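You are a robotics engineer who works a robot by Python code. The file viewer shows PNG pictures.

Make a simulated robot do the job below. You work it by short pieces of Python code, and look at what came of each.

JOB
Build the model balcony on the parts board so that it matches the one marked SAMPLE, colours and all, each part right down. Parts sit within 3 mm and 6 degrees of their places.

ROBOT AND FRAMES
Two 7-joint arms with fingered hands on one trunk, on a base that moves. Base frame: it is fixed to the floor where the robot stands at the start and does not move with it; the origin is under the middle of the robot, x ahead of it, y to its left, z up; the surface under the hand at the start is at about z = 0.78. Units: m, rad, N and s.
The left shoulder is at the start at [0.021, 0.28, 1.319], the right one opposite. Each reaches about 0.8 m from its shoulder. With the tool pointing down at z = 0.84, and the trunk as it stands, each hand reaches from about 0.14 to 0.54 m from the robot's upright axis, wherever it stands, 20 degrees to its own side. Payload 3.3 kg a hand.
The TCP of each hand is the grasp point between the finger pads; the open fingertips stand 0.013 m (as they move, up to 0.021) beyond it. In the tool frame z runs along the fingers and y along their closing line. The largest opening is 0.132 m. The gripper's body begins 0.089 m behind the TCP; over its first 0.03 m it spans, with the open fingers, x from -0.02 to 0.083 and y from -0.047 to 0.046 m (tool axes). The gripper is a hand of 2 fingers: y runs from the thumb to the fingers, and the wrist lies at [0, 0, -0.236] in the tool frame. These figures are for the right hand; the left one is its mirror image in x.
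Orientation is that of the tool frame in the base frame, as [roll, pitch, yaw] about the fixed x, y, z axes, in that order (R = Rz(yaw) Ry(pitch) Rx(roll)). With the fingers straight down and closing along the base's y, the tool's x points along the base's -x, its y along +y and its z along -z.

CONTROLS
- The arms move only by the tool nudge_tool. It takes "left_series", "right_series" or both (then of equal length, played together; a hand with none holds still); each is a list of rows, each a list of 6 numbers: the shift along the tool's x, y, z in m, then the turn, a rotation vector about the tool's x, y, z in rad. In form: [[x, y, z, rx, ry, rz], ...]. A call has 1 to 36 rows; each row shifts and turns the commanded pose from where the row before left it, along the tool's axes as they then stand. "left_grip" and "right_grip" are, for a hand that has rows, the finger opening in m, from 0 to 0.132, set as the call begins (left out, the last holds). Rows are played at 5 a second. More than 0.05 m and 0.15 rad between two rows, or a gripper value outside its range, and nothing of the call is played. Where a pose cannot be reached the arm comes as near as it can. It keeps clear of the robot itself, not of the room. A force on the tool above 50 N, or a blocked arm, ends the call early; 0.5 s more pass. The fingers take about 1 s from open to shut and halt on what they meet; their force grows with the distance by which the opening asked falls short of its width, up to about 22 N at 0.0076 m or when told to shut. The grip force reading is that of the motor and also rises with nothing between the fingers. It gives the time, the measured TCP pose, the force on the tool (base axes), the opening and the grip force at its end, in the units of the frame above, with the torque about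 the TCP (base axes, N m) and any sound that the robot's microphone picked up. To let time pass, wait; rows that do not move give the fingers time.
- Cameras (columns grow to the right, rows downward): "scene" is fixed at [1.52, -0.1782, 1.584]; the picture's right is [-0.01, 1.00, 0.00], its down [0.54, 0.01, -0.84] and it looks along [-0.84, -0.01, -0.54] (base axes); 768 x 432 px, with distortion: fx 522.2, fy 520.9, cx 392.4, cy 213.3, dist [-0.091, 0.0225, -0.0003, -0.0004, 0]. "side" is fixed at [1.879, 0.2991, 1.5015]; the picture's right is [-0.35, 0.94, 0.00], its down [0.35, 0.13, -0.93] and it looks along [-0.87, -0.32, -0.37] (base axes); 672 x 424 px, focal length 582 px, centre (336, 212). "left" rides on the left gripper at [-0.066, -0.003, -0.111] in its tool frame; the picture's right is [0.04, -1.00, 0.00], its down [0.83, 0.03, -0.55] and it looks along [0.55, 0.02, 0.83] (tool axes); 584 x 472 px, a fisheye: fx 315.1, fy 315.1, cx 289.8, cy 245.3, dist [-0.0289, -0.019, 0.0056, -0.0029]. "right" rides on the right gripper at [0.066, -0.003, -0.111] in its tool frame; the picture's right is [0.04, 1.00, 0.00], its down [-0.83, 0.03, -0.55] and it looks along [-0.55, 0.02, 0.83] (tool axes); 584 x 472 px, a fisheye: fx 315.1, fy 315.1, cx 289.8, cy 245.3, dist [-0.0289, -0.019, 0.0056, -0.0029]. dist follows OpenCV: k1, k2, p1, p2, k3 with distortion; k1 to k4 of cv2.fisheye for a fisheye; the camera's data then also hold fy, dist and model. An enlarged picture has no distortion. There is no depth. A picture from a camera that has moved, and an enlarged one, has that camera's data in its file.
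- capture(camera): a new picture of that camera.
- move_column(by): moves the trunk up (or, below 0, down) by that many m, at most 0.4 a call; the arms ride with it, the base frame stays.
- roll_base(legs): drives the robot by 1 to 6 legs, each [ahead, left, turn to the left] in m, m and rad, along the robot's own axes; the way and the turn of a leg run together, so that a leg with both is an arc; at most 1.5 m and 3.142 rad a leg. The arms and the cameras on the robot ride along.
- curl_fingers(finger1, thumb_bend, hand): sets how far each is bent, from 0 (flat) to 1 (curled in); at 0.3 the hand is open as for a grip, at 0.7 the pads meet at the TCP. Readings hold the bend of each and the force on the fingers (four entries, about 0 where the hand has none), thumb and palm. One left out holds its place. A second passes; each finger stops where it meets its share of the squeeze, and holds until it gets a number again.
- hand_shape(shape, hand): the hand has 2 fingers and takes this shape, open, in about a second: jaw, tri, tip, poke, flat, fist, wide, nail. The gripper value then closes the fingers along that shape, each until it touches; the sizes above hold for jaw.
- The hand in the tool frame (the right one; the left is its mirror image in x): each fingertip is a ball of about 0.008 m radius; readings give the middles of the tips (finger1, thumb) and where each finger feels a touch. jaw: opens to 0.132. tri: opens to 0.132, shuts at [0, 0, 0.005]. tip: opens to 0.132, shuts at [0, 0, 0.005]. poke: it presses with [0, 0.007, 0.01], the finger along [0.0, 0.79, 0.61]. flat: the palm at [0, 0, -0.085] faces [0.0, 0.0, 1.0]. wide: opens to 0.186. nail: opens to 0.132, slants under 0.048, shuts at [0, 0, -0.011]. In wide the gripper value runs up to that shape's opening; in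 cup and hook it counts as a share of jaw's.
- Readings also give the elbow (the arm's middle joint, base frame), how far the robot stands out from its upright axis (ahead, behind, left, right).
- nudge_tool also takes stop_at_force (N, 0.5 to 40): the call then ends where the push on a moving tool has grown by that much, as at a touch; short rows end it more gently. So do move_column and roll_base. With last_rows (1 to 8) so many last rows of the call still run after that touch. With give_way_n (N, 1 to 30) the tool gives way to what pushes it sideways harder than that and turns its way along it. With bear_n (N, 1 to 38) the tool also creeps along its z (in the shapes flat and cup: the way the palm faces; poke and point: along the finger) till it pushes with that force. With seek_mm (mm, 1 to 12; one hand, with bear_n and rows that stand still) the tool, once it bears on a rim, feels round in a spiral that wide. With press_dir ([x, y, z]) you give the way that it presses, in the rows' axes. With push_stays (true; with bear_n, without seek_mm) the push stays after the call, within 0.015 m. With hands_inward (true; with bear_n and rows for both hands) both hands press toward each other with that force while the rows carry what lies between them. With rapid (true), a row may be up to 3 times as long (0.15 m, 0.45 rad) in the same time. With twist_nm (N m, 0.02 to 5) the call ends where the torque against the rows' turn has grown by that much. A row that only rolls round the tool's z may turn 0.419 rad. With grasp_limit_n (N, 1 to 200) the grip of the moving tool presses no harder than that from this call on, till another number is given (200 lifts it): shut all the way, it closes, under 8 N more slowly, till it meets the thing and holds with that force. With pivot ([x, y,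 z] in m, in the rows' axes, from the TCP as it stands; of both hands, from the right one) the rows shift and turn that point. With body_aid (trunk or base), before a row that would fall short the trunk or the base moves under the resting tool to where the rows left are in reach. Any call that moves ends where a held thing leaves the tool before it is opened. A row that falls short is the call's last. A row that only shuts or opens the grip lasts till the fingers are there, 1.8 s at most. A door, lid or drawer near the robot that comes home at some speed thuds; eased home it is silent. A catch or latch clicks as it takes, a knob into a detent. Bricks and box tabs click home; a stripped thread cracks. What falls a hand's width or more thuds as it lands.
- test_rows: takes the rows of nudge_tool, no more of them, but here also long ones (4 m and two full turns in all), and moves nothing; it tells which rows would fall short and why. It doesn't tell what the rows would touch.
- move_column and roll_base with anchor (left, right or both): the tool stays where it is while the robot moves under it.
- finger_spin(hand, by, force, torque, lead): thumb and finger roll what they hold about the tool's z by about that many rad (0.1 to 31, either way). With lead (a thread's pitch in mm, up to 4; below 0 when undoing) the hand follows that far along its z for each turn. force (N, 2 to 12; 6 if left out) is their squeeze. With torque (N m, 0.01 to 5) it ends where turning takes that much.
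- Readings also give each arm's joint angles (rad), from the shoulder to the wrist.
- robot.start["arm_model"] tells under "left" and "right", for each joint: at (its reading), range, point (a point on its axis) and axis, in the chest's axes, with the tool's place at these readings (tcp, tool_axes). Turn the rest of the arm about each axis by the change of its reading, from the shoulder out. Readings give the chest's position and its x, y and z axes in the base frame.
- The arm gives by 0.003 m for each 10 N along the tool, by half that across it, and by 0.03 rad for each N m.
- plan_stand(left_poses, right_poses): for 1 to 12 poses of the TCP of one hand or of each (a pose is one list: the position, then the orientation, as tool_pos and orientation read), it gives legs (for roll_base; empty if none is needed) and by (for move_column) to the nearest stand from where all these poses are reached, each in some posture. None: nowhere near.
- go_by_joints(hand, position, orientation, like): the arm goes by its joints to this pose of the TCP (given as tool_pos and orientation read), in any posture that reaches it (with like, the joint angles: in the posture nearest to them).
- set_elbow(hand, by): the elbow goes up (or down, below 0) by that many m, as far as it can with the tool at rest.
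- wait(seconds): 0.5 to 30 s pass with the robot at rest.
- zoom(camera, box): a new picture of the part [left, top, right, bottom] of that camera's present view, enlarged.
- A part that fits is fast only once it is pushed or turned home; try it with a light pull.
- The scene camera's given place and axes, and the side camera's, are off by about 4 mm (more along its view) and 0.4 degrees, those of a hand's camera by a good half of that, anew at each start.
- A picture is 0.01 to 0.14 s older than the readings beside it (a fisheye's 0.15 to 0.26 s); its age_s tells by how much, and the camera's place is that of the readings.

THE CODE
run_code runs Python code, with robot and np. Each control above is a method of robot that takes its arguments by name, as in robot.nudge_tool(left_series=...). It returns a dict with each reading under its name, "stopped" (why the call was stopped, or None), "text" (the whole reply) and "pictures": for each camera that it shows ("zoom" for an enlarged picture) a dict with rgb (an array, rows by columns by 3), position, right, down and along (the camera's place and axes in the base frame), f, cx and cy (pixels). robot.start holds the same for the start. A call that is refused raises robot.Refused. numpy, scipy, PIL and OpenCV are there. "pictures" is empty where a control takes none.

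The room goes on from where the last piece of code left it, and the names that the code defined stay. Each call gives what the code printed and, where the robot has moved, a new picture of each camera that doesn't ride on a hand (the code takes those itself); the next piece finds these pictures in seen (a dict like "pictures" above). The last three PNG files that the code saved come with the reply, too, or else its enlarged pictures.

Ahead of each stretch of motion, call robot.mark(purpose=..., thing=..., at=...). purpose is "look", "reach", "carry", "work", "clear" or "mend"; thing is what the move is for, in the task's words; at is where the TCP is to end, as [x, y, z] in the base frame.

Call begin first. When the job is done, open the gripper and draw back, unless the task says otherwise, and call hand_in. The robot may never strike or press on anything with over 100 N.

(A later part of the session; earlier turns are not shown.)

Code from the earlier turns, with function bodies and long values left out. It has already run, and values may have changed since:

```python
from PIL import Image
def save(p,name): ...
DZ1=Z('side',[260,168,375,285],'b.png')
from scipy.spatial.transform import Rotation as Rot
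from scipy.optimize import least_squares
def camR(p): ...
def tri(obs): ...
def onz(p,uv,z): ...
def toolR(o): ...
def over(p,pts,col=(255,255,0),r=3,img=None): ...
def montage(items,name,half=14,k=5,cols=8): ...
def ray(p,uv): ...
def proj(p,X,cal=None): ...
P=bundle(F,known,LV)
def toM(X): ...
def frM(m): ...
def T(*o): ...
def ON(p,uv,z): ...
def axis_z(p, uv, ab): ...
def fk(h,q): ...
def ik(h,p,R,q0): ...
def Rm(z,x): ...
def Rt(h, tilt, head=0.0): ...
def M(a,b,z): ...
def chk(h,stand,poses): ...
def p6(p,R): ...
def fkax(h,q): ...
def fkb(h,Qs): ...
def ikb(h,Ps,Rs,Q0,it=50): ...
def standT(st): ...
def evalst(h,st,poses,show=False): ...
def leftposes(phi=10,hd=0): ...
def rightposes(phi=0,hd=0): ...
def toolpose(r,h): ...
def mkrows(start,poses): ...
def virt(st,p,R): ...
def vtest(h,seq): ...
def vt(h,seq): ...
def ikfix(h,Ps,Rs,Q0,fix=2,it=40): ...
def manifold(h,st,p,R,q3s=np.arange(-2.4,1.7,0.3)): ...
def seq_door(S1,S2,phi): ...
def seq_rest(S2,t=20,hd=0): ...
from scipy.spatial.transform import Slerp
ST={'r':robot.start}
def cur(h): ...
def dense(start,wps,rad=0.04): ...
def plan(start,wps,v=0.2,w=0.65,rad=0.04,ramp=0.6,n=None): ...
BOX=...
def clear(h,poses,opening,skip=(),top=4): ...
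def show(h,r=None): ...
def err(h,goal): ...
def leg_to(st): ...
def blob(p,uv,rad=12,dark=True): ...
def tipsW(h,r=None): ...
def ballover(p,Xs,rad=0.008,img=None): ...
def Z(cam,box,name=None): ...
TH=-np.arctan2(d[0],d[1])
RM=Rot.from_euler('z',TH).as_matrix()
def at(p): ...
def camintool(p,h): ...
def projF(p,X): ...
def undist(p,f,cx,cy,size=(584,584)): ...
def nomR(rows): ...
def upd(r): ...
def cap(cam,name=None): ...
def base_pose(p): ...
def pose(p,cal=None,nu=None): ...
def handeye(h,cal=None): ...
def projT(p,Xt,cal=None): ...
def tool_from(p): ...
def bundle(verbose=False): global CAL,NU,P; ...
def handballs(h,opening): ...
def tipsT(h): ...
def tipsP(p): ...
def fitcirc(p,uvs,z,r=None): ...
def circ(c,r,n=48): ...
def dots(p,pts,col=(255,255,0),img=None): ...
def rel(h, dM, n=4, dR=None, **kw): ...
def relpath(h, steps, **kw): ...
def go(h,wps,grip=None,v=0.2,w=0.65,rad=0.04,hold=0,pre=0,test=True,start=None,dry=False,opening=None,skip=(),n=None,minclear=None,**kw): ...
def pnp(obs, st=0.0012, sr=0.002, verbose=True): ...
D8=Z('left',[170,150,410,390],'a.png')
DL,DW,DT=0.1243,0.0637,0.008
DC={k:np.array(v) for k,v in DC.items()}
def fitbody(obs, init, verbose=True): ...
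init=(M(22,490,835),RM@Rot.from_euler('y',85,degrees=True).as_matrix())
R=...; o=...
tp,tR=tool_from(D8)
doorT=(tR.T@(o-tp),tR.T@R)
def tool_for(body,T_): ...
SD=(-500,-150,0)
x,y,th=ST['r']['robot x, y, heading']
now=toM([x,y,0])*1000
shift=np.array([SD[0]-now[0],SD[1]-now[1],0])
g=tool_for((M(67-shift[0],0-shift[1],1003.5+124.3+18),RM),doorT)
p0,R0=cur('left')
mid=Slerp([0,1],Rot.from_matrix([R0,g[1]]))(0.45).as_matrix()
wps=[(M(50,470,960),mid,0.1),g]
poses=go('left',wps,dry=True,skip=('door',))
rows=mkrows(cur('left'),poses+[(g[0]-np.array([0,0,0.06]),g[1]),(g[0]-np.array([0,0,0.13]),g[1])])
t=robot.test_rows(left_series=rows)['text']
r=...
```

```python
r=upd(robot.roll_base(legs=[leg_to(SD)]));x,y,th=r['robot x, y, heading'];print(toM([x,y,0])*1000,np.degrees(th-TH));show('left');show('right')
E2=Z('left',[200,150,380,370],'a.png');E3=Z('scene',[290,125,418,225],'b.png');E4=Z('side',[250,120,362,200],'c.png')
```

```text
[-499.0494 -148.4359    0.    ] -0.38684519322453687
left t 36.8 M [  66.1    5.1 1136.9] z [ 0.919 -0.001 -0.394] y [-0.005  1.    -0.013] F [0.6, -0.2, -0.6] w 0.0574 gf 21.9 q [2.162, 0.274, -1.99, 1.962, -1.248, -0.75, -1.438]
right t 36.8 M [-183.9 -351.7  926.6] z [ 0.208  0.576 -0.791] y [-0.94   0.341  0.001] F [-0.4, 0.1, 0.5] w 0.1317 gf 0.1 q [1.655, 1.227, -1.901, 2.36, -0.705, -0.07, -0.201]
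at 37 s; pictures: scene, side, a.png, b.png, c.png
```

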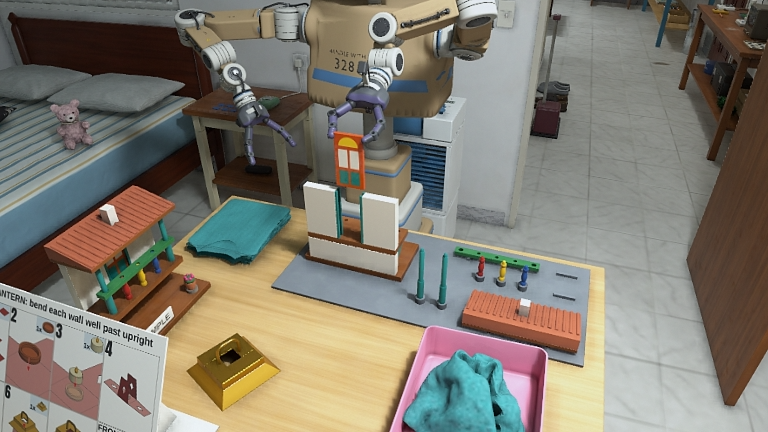

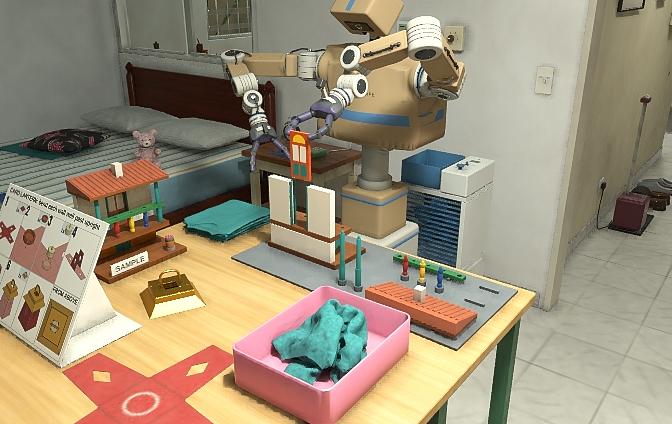

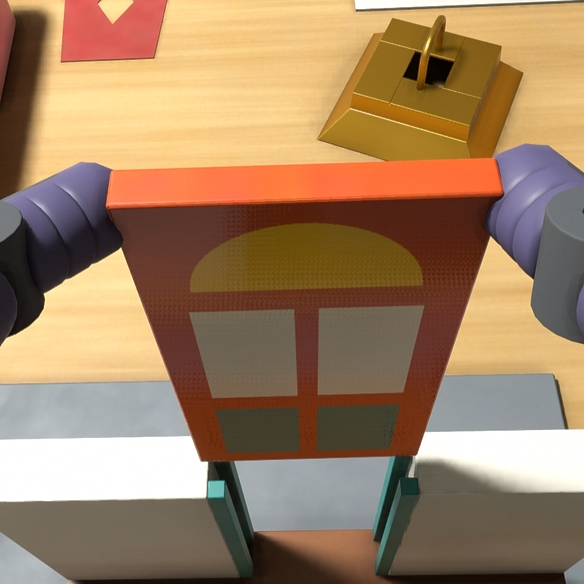

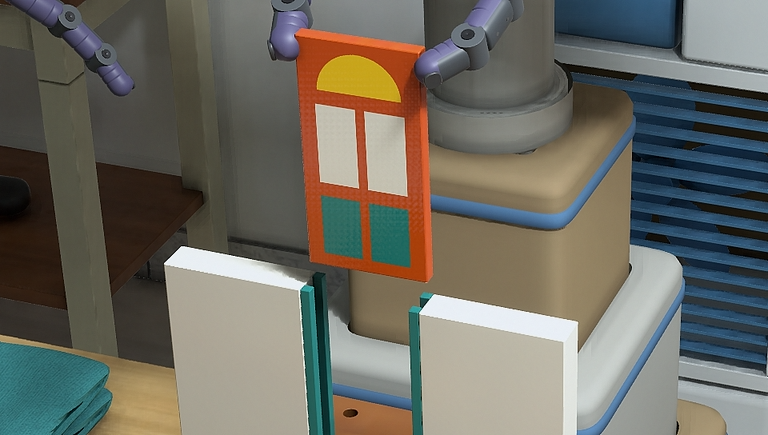

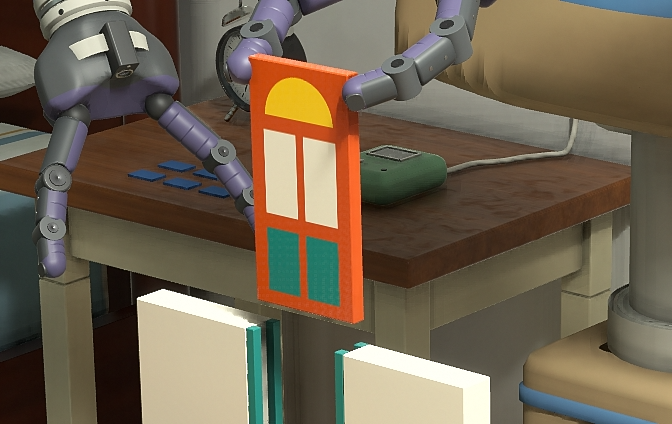

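```python
def boxat(cam,X,w,h=None):
    # zoom box of width w (px) round the world point X
    p=cap(cam) if cam in('left','right') else dict(robot.start['pictures'][cam],cam=cam)
    if cam in('left','right'): u=projF(p,X);h=h or w
    else:
        o,R=pose(p);q=(X-o)@R;xy=q[:2]/q[2]
        if cam=='scene':
            r2=xy@xy;xy=xy*(1-0.091*r2+0.0225*r2*r2)
        u=xy*p['f']+[p['cx'],p['cy']];h=h or w*(435/768 if cam=='scene' else 424/672)
    H,W=p['rgb'].shape[:2]
    return [max(0,u[0]-w/2),max(0,u[1]-h/2),min(W,u[0]+w/2),min(H,u[1]+h/2)]
def ZA(cam,X,w,name=None,h=None): return Z(cam,boxat(cam,X,w,h),name)
E5=ZA('left',M(62,0,1005),110);E6=ZA('scene',M(67,0,1010),100);E7=ZA('side',M(67,0,1010),100);E8=ZA('right',M(67,0,1050),110)
zt=1003.5
G=[M(a,b,zt) for a in(57,62,72,77) for b in(-33,-26.5,26.5,33)]+[P[k] for k in 'ABCD']
tp,tR=tool_from(E2);dpose=(tp+tR@doorT[0],tR@doorT[1]);DCW=[dpose[0]+dpose[1]@v for v in DC.values()]
def ov2(p,A,B): return over(p,B,(0,255,255),2,over(p,A,r=2))
Image.fromarray(np.hstack([ov2(E5,G,DCW),ov2(E8,G,DCW)])).save('a.png');Image.fromarray(ov2(E6,G,DCW)).save('b.png');Image.fromarray(ov2(E7,G,DCW)).save('c.png')
print(toM(dpose[0]+dpose[1]@[0,0,-DL])*1000)
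for p in(E5,E6,E7,E8): print(p['cam'],p['f'],{k:np.round(proj(p,dpose[0]+dpose[1]@v),1).tolist() for k,v in DC.items()})
```

```text
[  68.8939    3.6217 1018.6254]
left 1465.4 {'d3': [-124.0, -243.3], 'd4': [633.3, -267.6], 'd2': [55.7, 232.2], 'd1': [466.7, 220.0], 't3': [-113.9, -317.2], 't4': [617.2, -341.0], 'b2': [57.8, 182.3], 'b1': [461.0, 170.3]}
scene 3965.7 {'d3': [485.2, -193.0], 'd4': [267.1, -225.8], 'd2': [497.9, 209.4], 'd1': [292.5, 172.4], 't3': [474.0, -181.0], 't4': [254.7, -214.2], 'b2': [487.4, 222.9], 'b1': [281.1, 185.5]}
side 3858.8 {'d3': [402.4, -101.0], 'd4': [278.5, -125.2], 'd2': [408.6, 207.8], 'd1': [288.2, 177.1], 't3': [388.8, -97.0], 't4': [264.7, -121.3], 'b2': [395.3, 213.0], 'b1': [274.8, 182.0]}
right 1117.2 {'d3': [356.0, 470.6], 'd4': [264.0, 524.2], 'd2': [384.9, 158.6], 'd1': [304.2, 169.4], 't3': [340.1, 468.0], 't4': [246.4, 520.9], 'b2': [369.9, 157.7], 'b1': [287.9, 168.3]}
at 37 s; pictures: a.png, b.png, c.png
```

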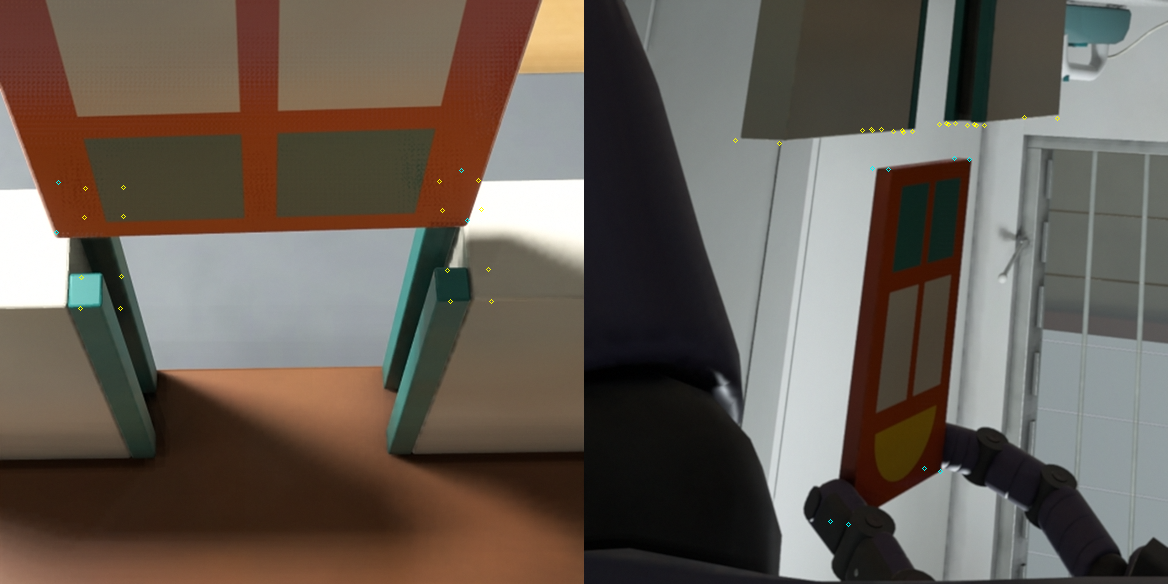

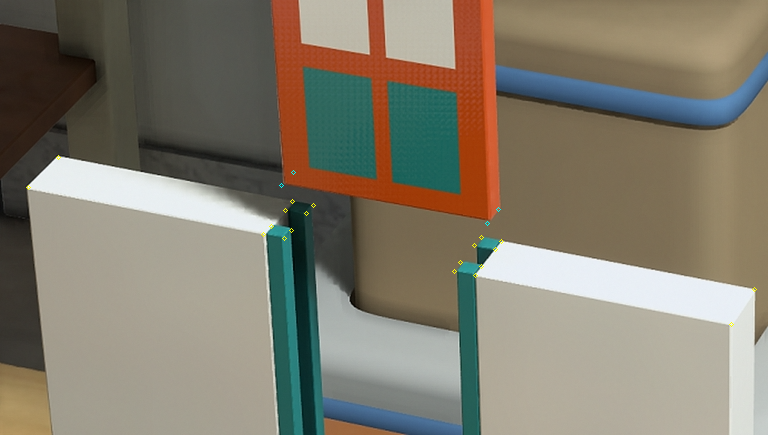

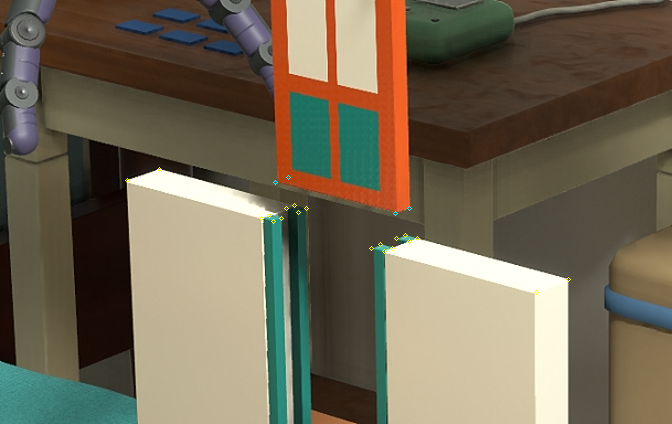

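```python
r=upd(robot.wait(seconds=0.6));show('left')
E5=ZA('left',M(62,0,1005),110);E6=ZA('scene',M(67,0,1010),100);E7=ZA('side',M(67,0,1010),100);E8=ZA('right',M(67,0,1050),110)
G=[M(a,b,zt) for a in(57,62,72,77) for b in(-32.6,-27.3,27.3,32.6)]+[P[k] for k in 'ABCD']
tp,tR=tool_from(E5);dpose=(tp+tR@doorT[0],tR@doorT[1]);DCW=[dpose[0]+dpose[1]@v for v in DC.values()]
Image.fromarray(np.hstack([ov2(E5,G,DCW),ov2(E8,G,DCW)])).save('a.png');Image.fromarray(ov2(E6,G,DCW)).save('b.png');Image.fromarray(ov2(E7,G,DCW)).save('c.png')
print(toM(dpose[0]+dpose[1]@[0,0,-DL])*1000)
for p in(E5,E6,E7,E8): print(p['cam'],p['f'],{k:np.round(proj(p,dpose[0]+dpose[1]@v),1).tolist() for k,v in DC.items()})
print(np.round(proj(E5,np.array(G[:8])),1))
```

```text
left t 37.4 M [  64.8    2.6 1136.8] z [ 0.919  0.001 -0.395] y [-0.005  1.    -0.011] F [-0.3, -1.1, -0.3] w 0.0574 gf 22.1 q [2.164, 0.267, -1.99, 1.96, -1.251, -0.749, -1.433]
[  67.9179    2.335  1018.8783]
left 1472.0 {'d3': [-115.2, -239.8], 'd4': [645.4, -264.3], 'd2': [65.2, 237.8], 'd1': [478.1, 225.5], 't3': [-105.1, -314.1], 't4': [629.3, -337.9], 'b2': [67.3, 187.7], 'b1': [472.4, 175.6]}
scene 3965.7 {'d3': [480.9, -196.7], 'd4': [263.0, -228.7], 'd2': [495.0, 205.9], 'd1': [289.8, 169.6], 't3': [469.6, -184.8], 't4': [250.7, -217.2], 'b2': [484.5, 219.4], 'b1': [278.4, 182.7]}
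side 3858.8 {'d3': [400.9, -103.2], 'd4': [277.2, -126.7], 'd2': [407.7, 205.7], 'd1': [287.4, 175.5], 't3': [387.3, -99.1], 't4': [263.4, -122.9], 'b2': [394.5, 210.8], 'b1': [274.1, 180.4]}
right 1117.2 {'d3': [357.1, 471.8], 'd4': [265.1, 525.3], 'd2': [386.0, 159.8], 'd1': [305.4, 170.5], 't3': [341.1, 469.2], 't4': [247.5, 522.0], 'b2': [371.1, 158.8], 'b1': [289.1, 169.4]}
[[491.4 301. ]
 [458.2 301.6]
 [117.6 308.2]
 [ 84.7 308.9]
 [488.1 269.8]
 [455.3 270.4]
 [118.6 277.1]
 [ 86.1 277.8]]
at 37 s; pictures: scene, side, a.png, b.png, c.png
```

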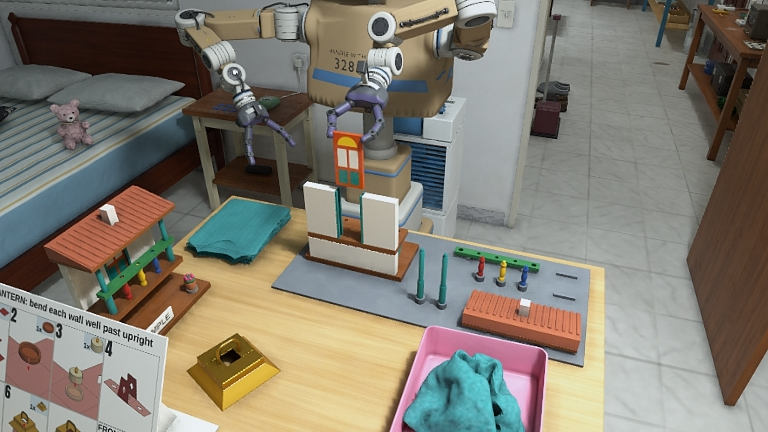

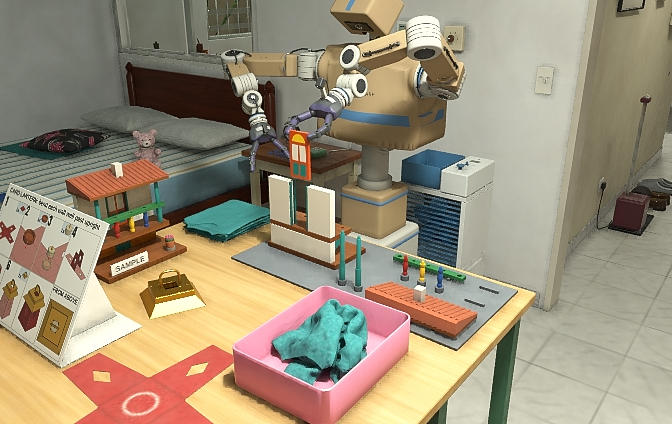

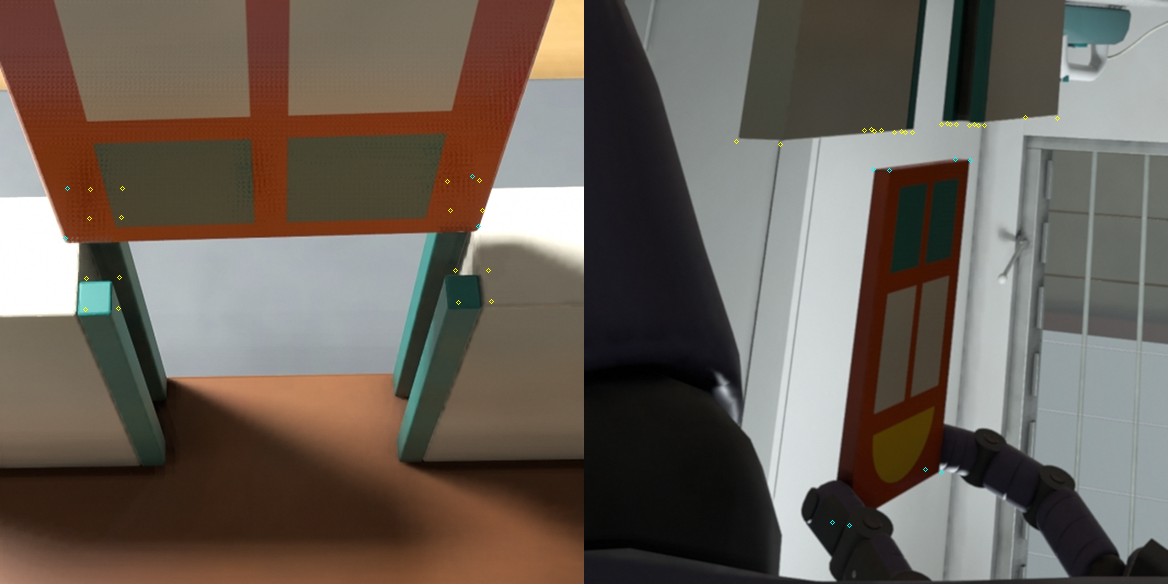

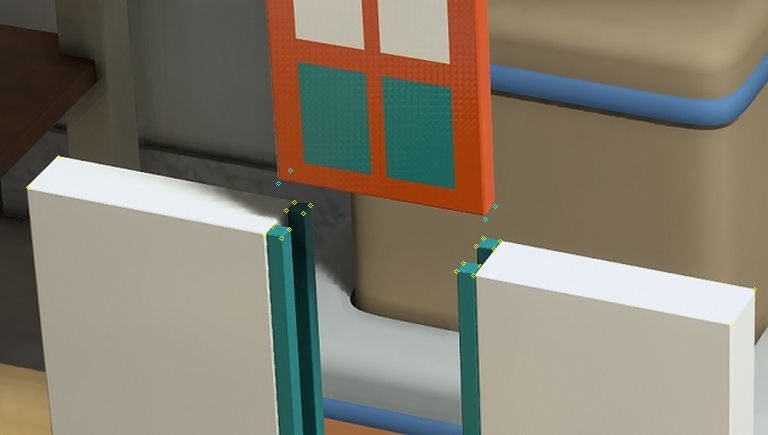

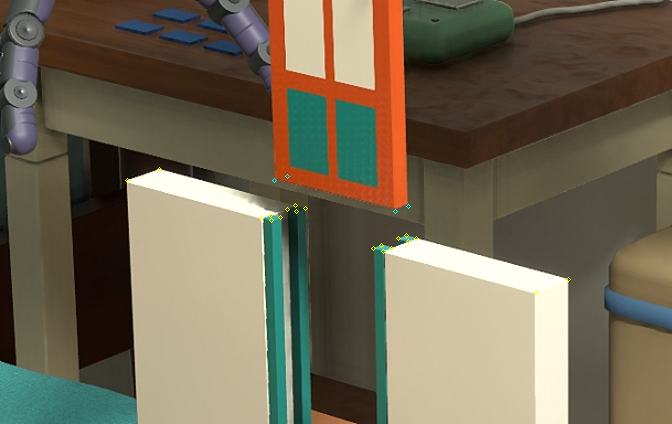

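```python
E2=Z('left',[200,150,380,370])
gobs=[((62,32.6,zt),(79,282)),((62,27.3,zt),(110,281.5)),((57,27.3,zt),(110,313.5)),((57,32.6,zt),(78,314.5)),((62,-27.3,zt),(447,276)),((62,-32.6,zt),(478,275.5)),((57,-32.6,zt),(481,306.5)),((57,-27.3,zt),(448,307.5)),((57,27.3,877.6),(165,465)),((57,-27.3,877.6),(398,461)),((77,27.3,877.6),(167,378)),((77,-27.3,877.6),(394,373.5))]
off=np.array([-0.2,0.3,0])
pnp([(E5,M(*(np.array(X)+off)),uv,1.5) for X,uv in gobs])
dob=[(E5,'d2',(65,242),1.5),(E5,'d1',(477,230),1.5),(E6,'b1',(278,179),1),(E6,'b2',(482.5,215.5),1),(E6,'d2',(493.5,203),1.5),(E7,'b1',(273.5,177),1),(E7,'b2',(392.5,209),1),(E7,'d2',(406.5,204),1.5),
(E2,'d3',(106,207),1.5),(E2,'d4',(503,194),1.5),(E2,'t3',(111,171),1.5),(E2,'t4',(499,158),1.5)]
montage([(k+p['cam'],p,uv) for p,k,uv,s in dob]+[('g',E5,uv) for X,uv in gobs],'a.png')
o,R=fitbody([(p,DC[k],uv,s) for p,k,uv,s in dob],dpose)
print('foot',toM(o+R@[0,0,-DL])*1000)
tp,tR=tool_from(E5);doorT=(tR.T@(o-tp),tR.T@R);print(doorT[0]*1000,toM(tp)*1000)
```

```text
pnp ('left', 37.4) [-0.38 -1.23  1.38] [ 0.42 -2.43  0.62] res [1.2, 1.4, 0.1, 0.9, 0.9, 0.8, 0.9, 0.9, 0.8, 1.3, 2.2, 1.6]
body [  68.4    0.7 1144.1] rot [0.35 0.4  0.55] res [1.2, 0.8, 1.9, 0.5, 1.6, 0.8, 1.5, 1.5, 1.4, 2.0, 2.3, 4.3]
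foot [  67.5696    1.4904 1019.8332]
[-6.2067 -0.778   0.9296] [  65.1406    1.4427 1138.7747]
at 37 s; pictures: a.png
```

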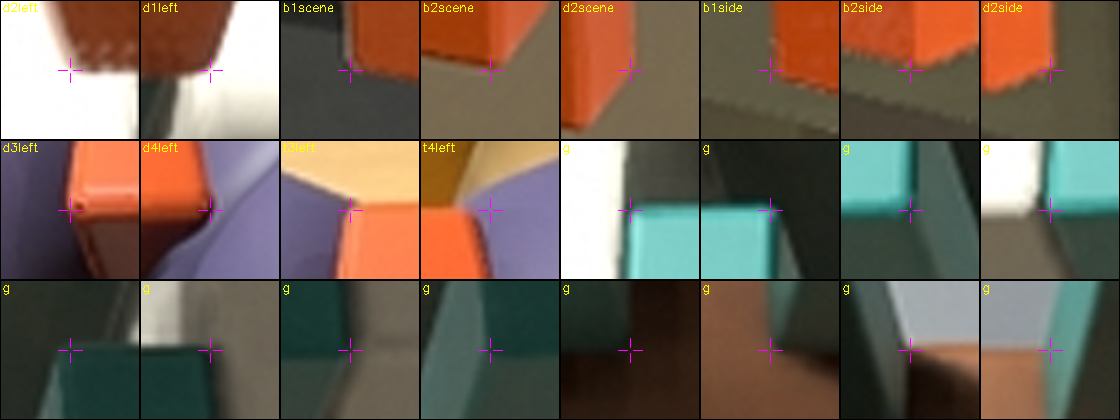

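```python
slot=np.array([66.8,0.3])
g=tool_for((M(slot[0],slot[1],1006.5+124.3),RM),doorT)
r=go('left',[g],start=(tp,tR),v=0.03,hold=3,test=False,opening=0.058)
def doorlook():
    global E5,E6,E7
    E5=ZA('left',M(62,0,1005),110);E6=ZA('scene',M(67,0,1010),100);E7=ZA('side',M(67,0,1010),100)
    tp,tR=tool_from(E5);dp=(tp+tR@doorT[0],tR@doorT[1]);DCW=[dp[0]+dp[1]@v for v in DC.values()]
    GG=[M(*(np.array(X)+off)) for X,uv in gobs]
    Image.fromarray(np.hstack([E5['rgb'],ov2(E5,GG,DCW)])).save('a.png');Image.fromarray(ov2(E6,[],DCW)).save('b.png');Image.fromarray(ov2(E7,[],DCW)).save('c.png')
    print('foot',toM(dp[0]+dp[1]@[0,0,-DL])*1000,np.round(proj(E5,np.array(GG)),1).tolist())
    for p in(E5,E6,E7): print(p['cam'],{k:np.round(proj(p,dp[0]+dp[1]@v),1).tolist() for k,v in DC.items() if k in('d1','d2','b1','b2')})
doorlook()
```

```text
9 rows; clear [('wallB', 111.4), ('wallA', 112.6), ('post1', 230.5), ('deck', 237.4)]
left t 40.2 M [  60.1    3.3 1126.6] z [ 0.92  -0.013 -0.392] y [ 0.006  1.    -0.018] F [-0.2, -0.1, 0.1] w 0.0574 gf 21.8 q [2.143, 0.274, -2.002, 1.995, -1.255, -0.789, -1.403]
err mm [-3.49  2.34  1.18] deg [-0.16  0.38 -0.16]
foot [  62.807     1.7058 1007.44  ] [[73.2, 279.6], [107.5, 278.7], [106.5, 310.8], [71.9, 311.8], [460.7, 268.9], [495.0, 267.9], [498.8, 300.0], [464.0, 300.9], [160.3, 486.3], [405.5, 479.6], [161.0, 394.3], [398.4, 387.8]]
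left {'d2': [65.1, 290.5], 'd1': [486.2, 279.0], 'b2': [67.5, 239.5], 'b1': [480.5, 228.2]}
scene {'d2': [500.5, 232.8], 'd1': [298.1, 194.0], 'b2': [489.8, 246.4], 'b1': [286.5, 207.1]}
side {'d2': [414.9, 230.3], 'd1': [296.3, 198.3], 'b2': [401.7, 235.5], 'b1': [282.9, 203.3]}
at 40 s; pictures: scene, side, a.png, b.png, c.png
```

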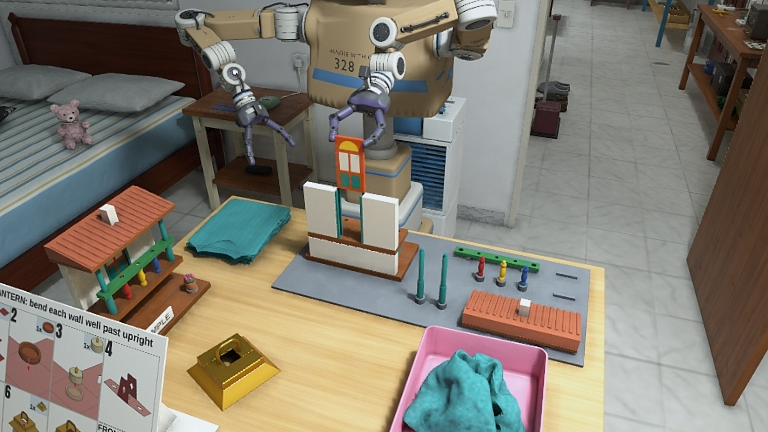

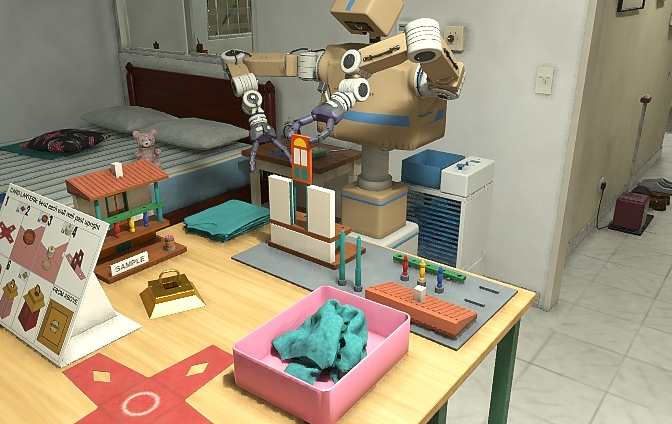

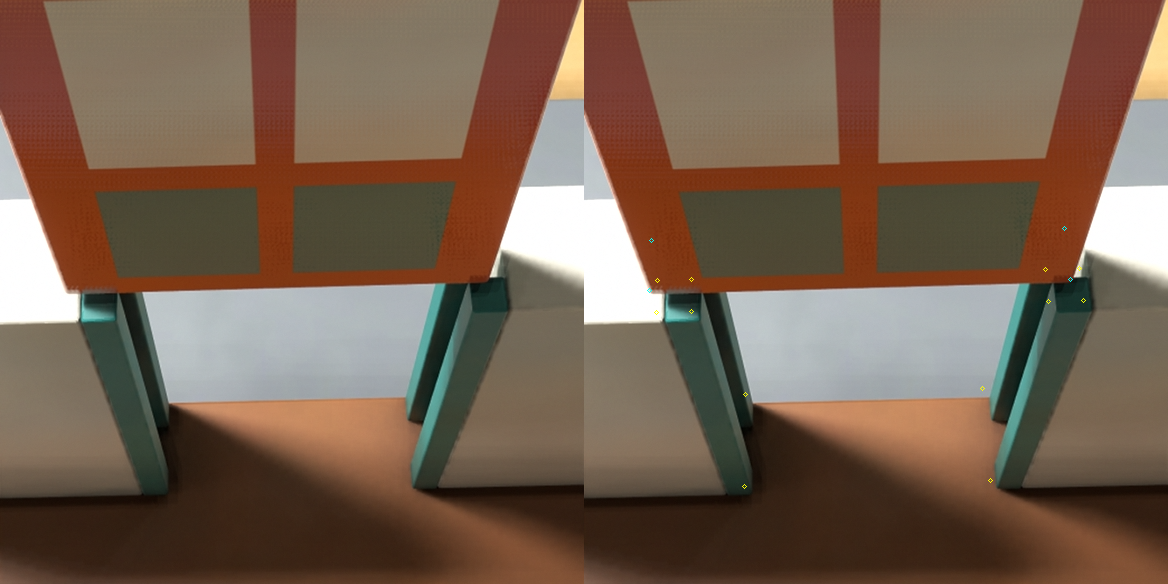

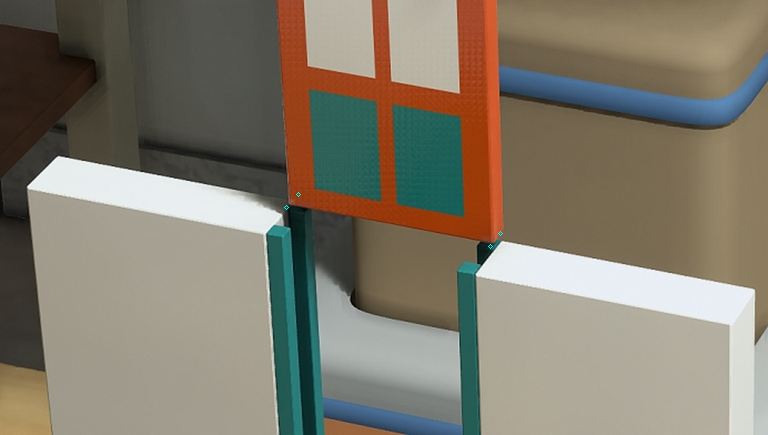

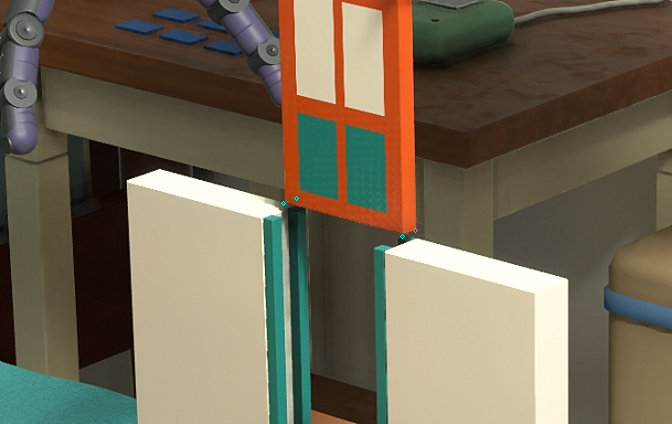

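```python
g2=[((57,27.3,zt),(116,320)),((57,32.6,zt),(81,321)),((57,-27.3,zt),(474,310.5)),((57,-32.6,zt),(509,309)),((57,27.3,877.6),(167,494)),((57,-27.3,877.6),(412,488)),((77,27.3,877.6),(168,403)),((77,-27.3,877.6),(407,397))]
pnp([(E5,M(*(np.array(X)+off)),uv,1.5) for X,uv in g2])
tp,tR=tool_from(E5);dp=(tp+tR@doorT[0],tR@doorT[1]);print('foot',toM(dp[0]+dp[1]@[0,0,-DL])*1000,np.degrees(Rot.from_matrix(RM.T@dp[1]).as_rotvec()))
print(T((E6,(492.5,242)),(E7,(402,232))),T((E6,(289,204)),(E7,(284.5,201))))
```

```text
pnp ('left', 40.2) [0.82 1.16 0.12] [ 0.96 -2.54  0.62] res [0.3, 0.2, 0.1, 0.5, 0.5, 1.0, 0.9, 1.8]
foot [  64.1972    3.1237 1007.7524] [-0.0902  0.2408 -0.0403]
(array([  67.9,   34.8, 1009.5]), [0.1, 0.1]) (array([  66.6,  -29.3, 1008.6]), [0.0, 0.0])
at 40 s; pictures: none, as the robot has not moved
```

```python
r=relpath('left',[[1.5,-1.4,-0.5],[1.4,-1.3,-1.2]]+[[0,0,0]]*3)
doorlook()
```

```text
left t 41.2 M [  63.1    0.7 1123. ] z [ 0.919 -0.014 -0.393] y [ 0.007  1.    -0.018] F [-0.4, -0.5, -0.9] w 0.0574 gf 22.4 q [2.133, 0.265, -2.004, 1.974, -1.244, -0.792, -1.417]
moved [ 3.  -2.7 -3.6]
foot [  65.6382   -0.5321 1004.6293] [[72.5, 282.0], [107.2, 281.0], [106.1, 313.7], [71.0, 314.7], [465.2, 270.8], [500.0, 269.9], [503.7, 302.5], [468.5, 303.5], [166.1, 485.3], [413.3, 478.4], [167.2, 392.3], [406.3, 385.6]]
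left {'d2': [82.0, 280.1], 'd1': [501.6, 268.6], 'b2': [84.3, 229.3], 'b1': [495.9, 218.0]}
scene {'d2': [489.7, 244.6], 'd1': [287.5, 205.6], 'b2': [479.0, 258.3], 'b1': [275.8, 218.9]}
side {'d2': [406.1, 237.6], 'd1': [287.8, 205.5], 'b2': [392.8, 242.9], 'b1': [274.3, 210.6]}
at 41 s; pictures: scene, side, a.png, b.png, c.png
```

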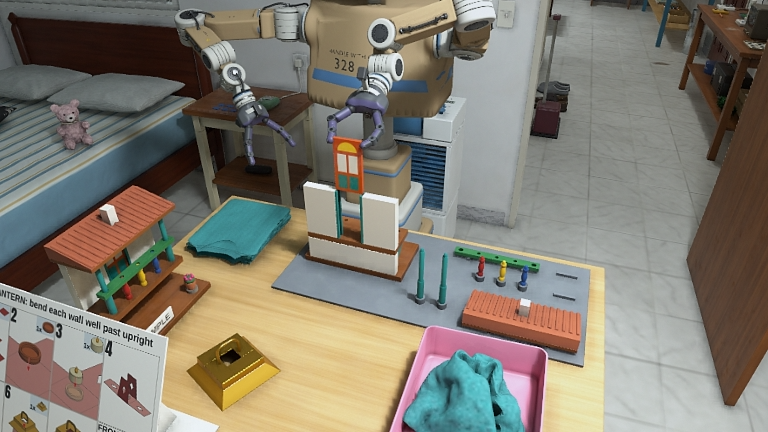

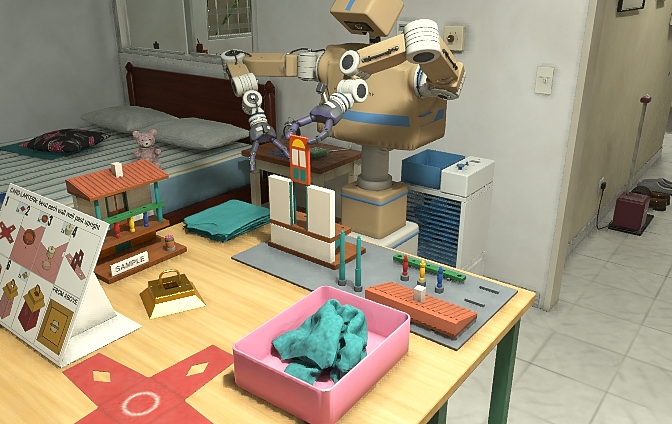

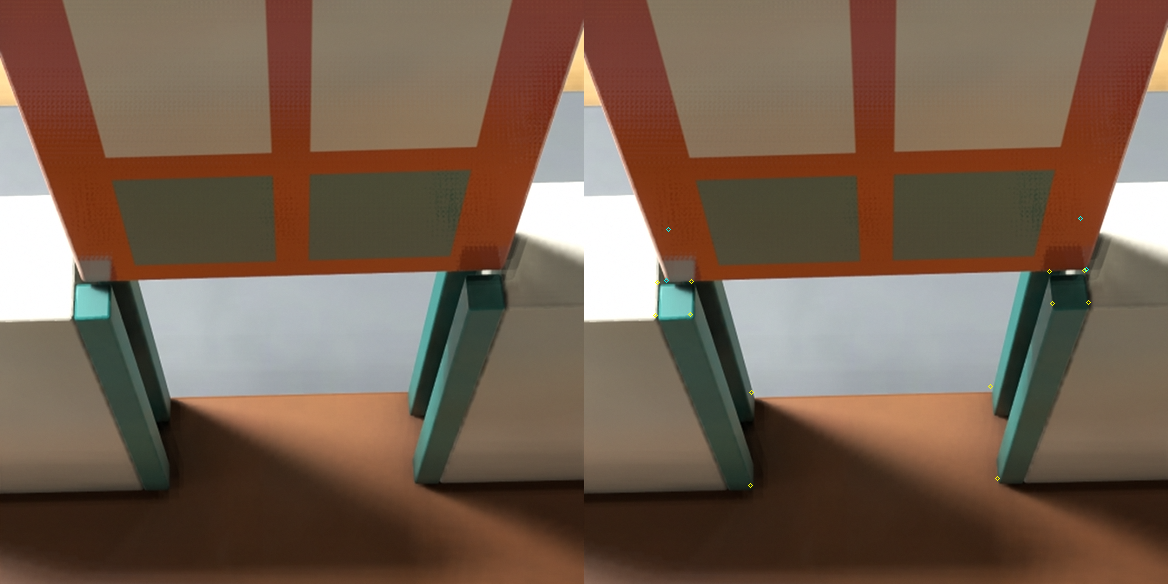

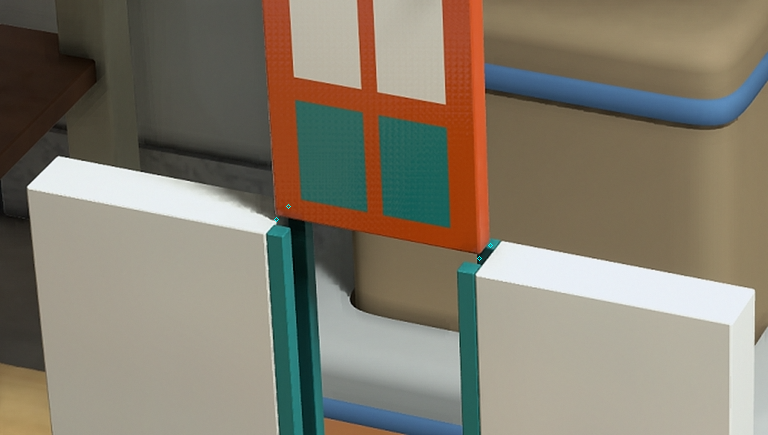

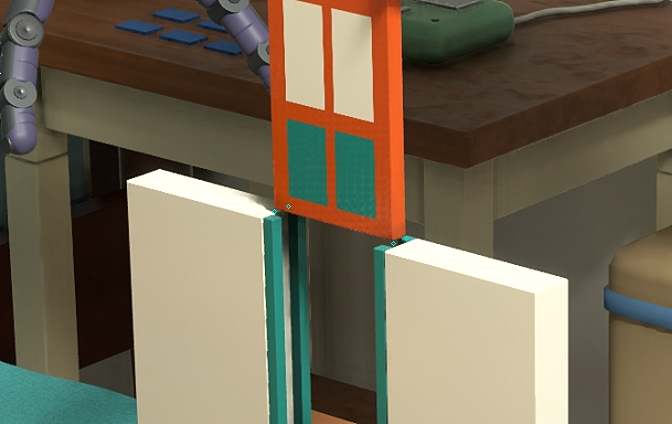

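```python
r=relpath('left',[[0.5,0.2,-0.5],[0,0,-2],[0,0,-3],[0,0,-4]]+[[0,0,-4.975]]*20,stop_at_force=4)
print(r['left_torque'],r['left_finger forces'])
E5=ZA('left',M(62,0,990),220,'a.png');E6=ZA('scene',M(67,0,960),170,'b.png');E7=ZA('side',M(67,0,990),120,'c.png')
```

```text
left t 46.5 M [  64.6    1.9 1013.2] z [ 0.924 -0.008 -0.383] y [ 0.003  1.    -0.014] F [-2.2, -1.4, 0.9] w 0.0573 gf 21.8 q [1.871, 0.206, -2.154, 1.894, -1.105, -1.072, -1.435]
moved [   1.6    1.3 -109.8]
[0.03, -0.03, 0.03] [21.3, 0.0, 0.0, 0.0, 22.2, 0.1]
at 47 s; pictures: scene, side, a.png, b.png, c.png
```

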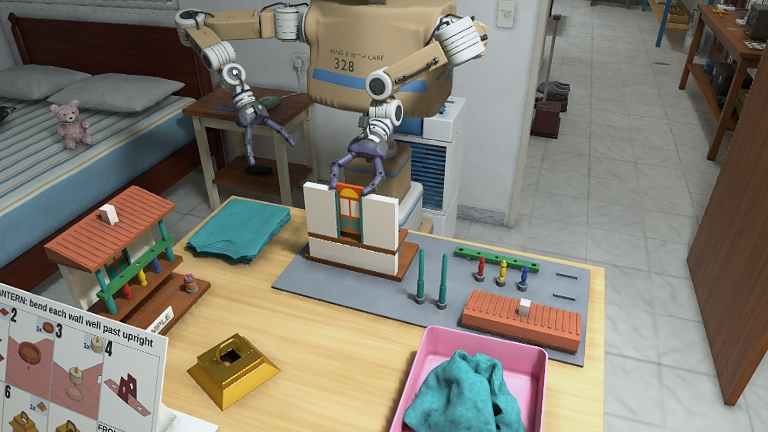

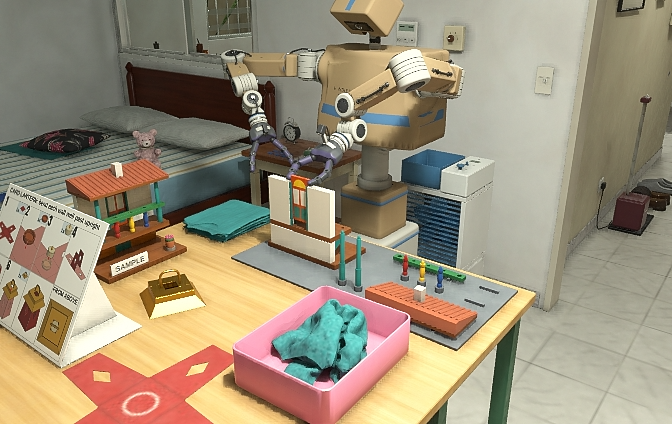

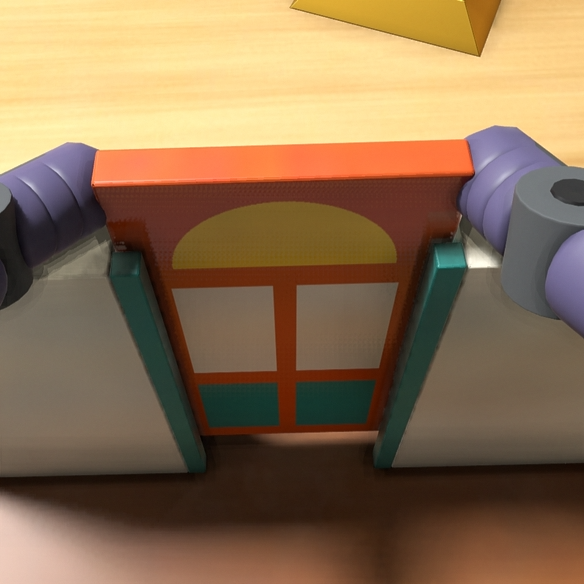

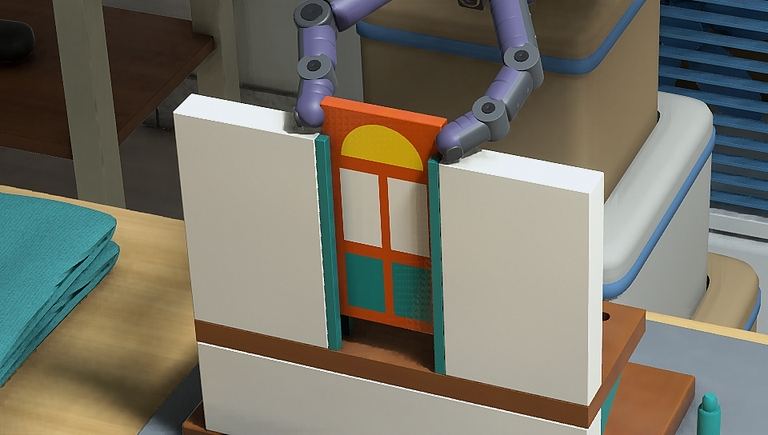

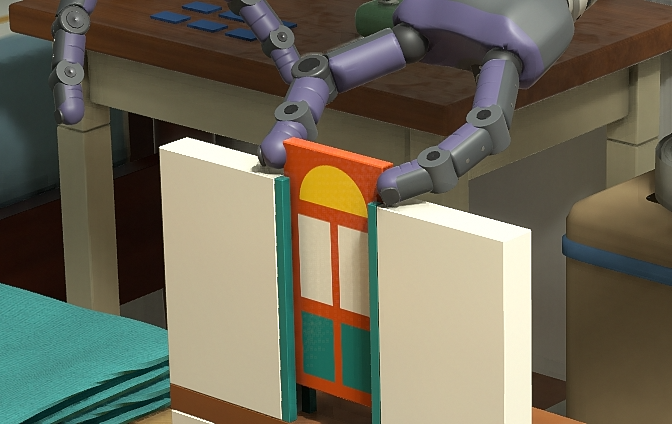

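```python
robot.mark(purpose='clear',thing='door',at=at(cur('left')[0]+np.array([0,0,0.002])))
r=relpath('left',[[-0.3,-0.3,1],[0,0,1],[0,0,0]],left_grip=0.072);print(r['text'][-600:])
E5=ZA('left',M(62,0,990),220,'a.png');E6=ZA('scene',M(67,0,960),170,'b.png')
```

```text
left t 47.6 M [  65.7    0.9 1015.8] z [ 0.923 -0.01  -0.385] y [ 0.005  1.    -0.015] F [0.4, -0.3, -0.4] w 0.0721 gf 0.0 q [1.874, 0.208, -2.15, 1.895, -1.108, -1.068, -1.435]
moved [ 1.1 -1.   2.6]
ape: jaw
right_bend: [0.3, 0.3]
right_finger forces: [0.1, 0.1, 0.0, 0.0, 0.1, 0.0]
right_fingertips: [[0.0, 0.0739, 0.0052], [-0.0001, -0.0756, 0.0048]]
right_joint angles: [1.653, 1.232, -1.902, 2.36, -0.703, -0.068, -0.204]
right_elbow: [-0.0767, -0.8168, 1.2139]
left joints allow a turn about the tool's z of: [1.92, -6.283]
trunk travel left (down, up): [-0.498, 0.263]
robot x, y, heading: [-0.0416, -0.2527, -0.329]
stands out: [0.583, 0.304, 0.379, 0.612]
chest position: [-0.0342, -0.2588, 1.2156]
chest axes: [[0.9476, -0.3185, -0.0236], [0.3186, 0.9479, 0.0012], [0.022, -0.0087, 0.9997]]
at 48 s; pictures: scene, side, a.png, b.png
```

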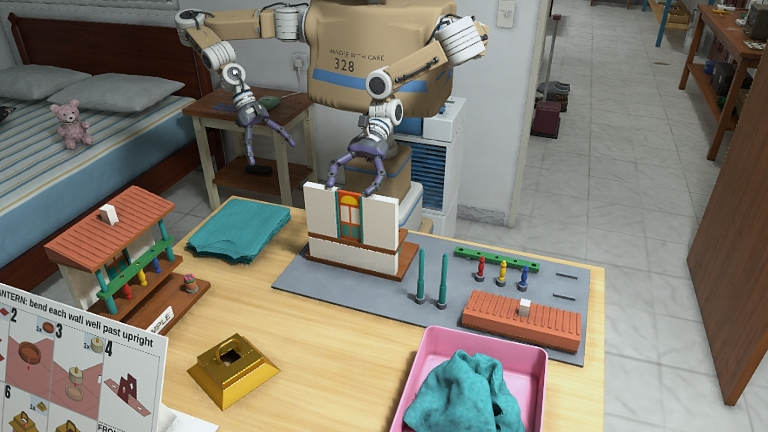

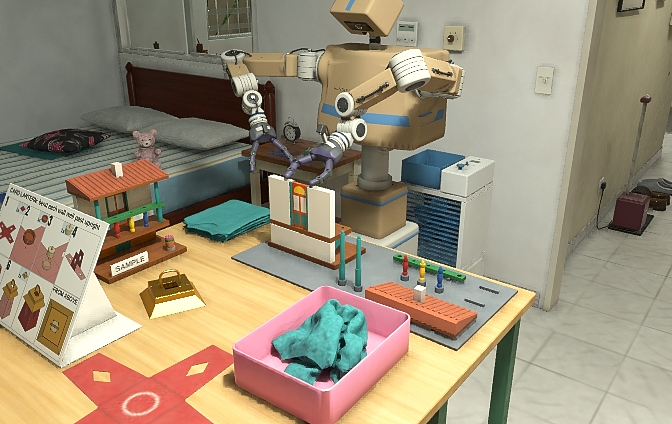

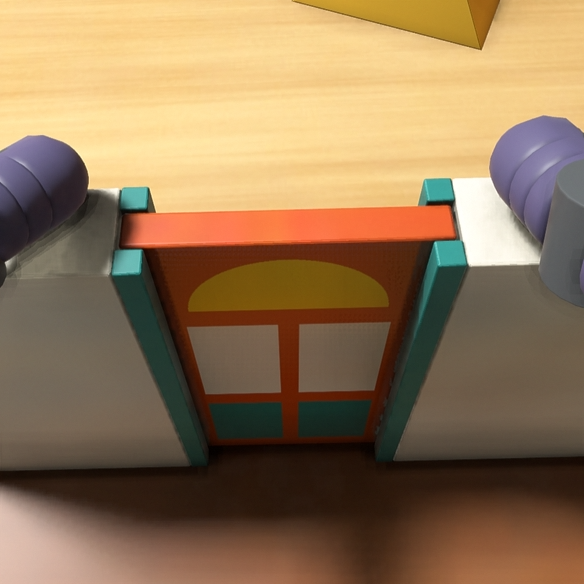

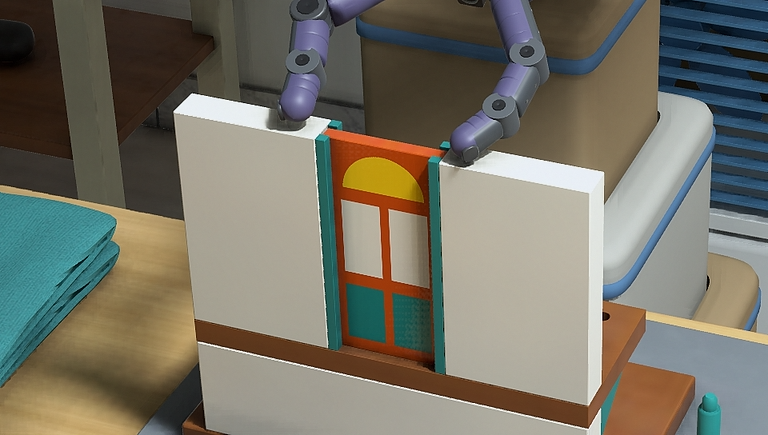

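```python
BOX['doorin']=([62,-33,877],[72,33,1003])
S2=(-410,-140,0)
x,y,th=ST['r']['robot x, y, heading'];now=toM([x,y,0])*1000;shift=np.array([S2[0]-now[0],S2[1]-now[1],0]);print(shift)
Rb=Rt('left',20,-40)
def graspat(c,z,R,tipz=0.004): return M(c[0],c[1],z)-R@np.array([0,0,tipz])
cB=toM(P['bB'])*1000;pB=graspat(cB,834.8,Rb);pre=pB+np.array([0,0,0.05])
p0,R0=cur('left')
wps=[(p0+RM@[-0.01,0.02,0.04],R0,0.03),(M(-20,200,1030),Rt('left',15,-110)@np.eye(3),0.1),(pre-RM@shift/1000,Rb)]
robot.mark(purpose='reach',thing='blue baluster',at=at(pB))
r=go('left',wps,grip=0.032,w=0.7,skip=(),minclear=2.5,opening=0.072)
if r:
    r=upd(robot.roll_base(legs=[leg_to(S2)]));x,y,th=r['robot x, y, heading'];print(toM([x,y,0])*1000,np.degrees(th-TH));show('left');show('right')
    cap('left','a.png');cap('right','b.png')
```

```text
[88.8915  7.9615  0.    ]
25 rows; clear [('wallB', 5.0), ('wallA', 6.3), ('doorin', 8.6), ('blue', 50.8)]
left t 53.7 M [-87.7 387.7 888.4] z [ 0.258 -0.222 -0.94 ] y [-0.642 -0.767  0.005] F [0.1, -0.3, 0.9] w 0.0313 gf 0.0 q [1.737, 1.274, -1.969, 1.279, -1.052, 0.328, -0.621]
err mm [-0.22 -0.32 -0.16] deg [-0.16  0.28  0.08]
[-410.1618 -140.2646    0.    ] 0.357999940445534
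left t 55.6 M [ -4.8 397.7 890.9] z [ 0.264 -0.221 -0.939] y [-0.639 -0.769  0.001] F [0.1, -0.4, 0.4] w 0.0313 gf 0.0 q [1.714, 1.23, -1.976, 1.227, -1.037, 0.351, -0.623]
right t 55.6 M [ -96.6 -343.6  928.5] z [ 0.205  0.579 -0.789] y [-0.943  0.332 -0.001] F [-0.3, 0.1, -0.5] w 0.1317 gf 0.1 q [1.642, 1.204, -1.904, 2.306, -0.695, -0.045, -0.218]
at 56 s; pictures: scene, side, a.png, b.png
```

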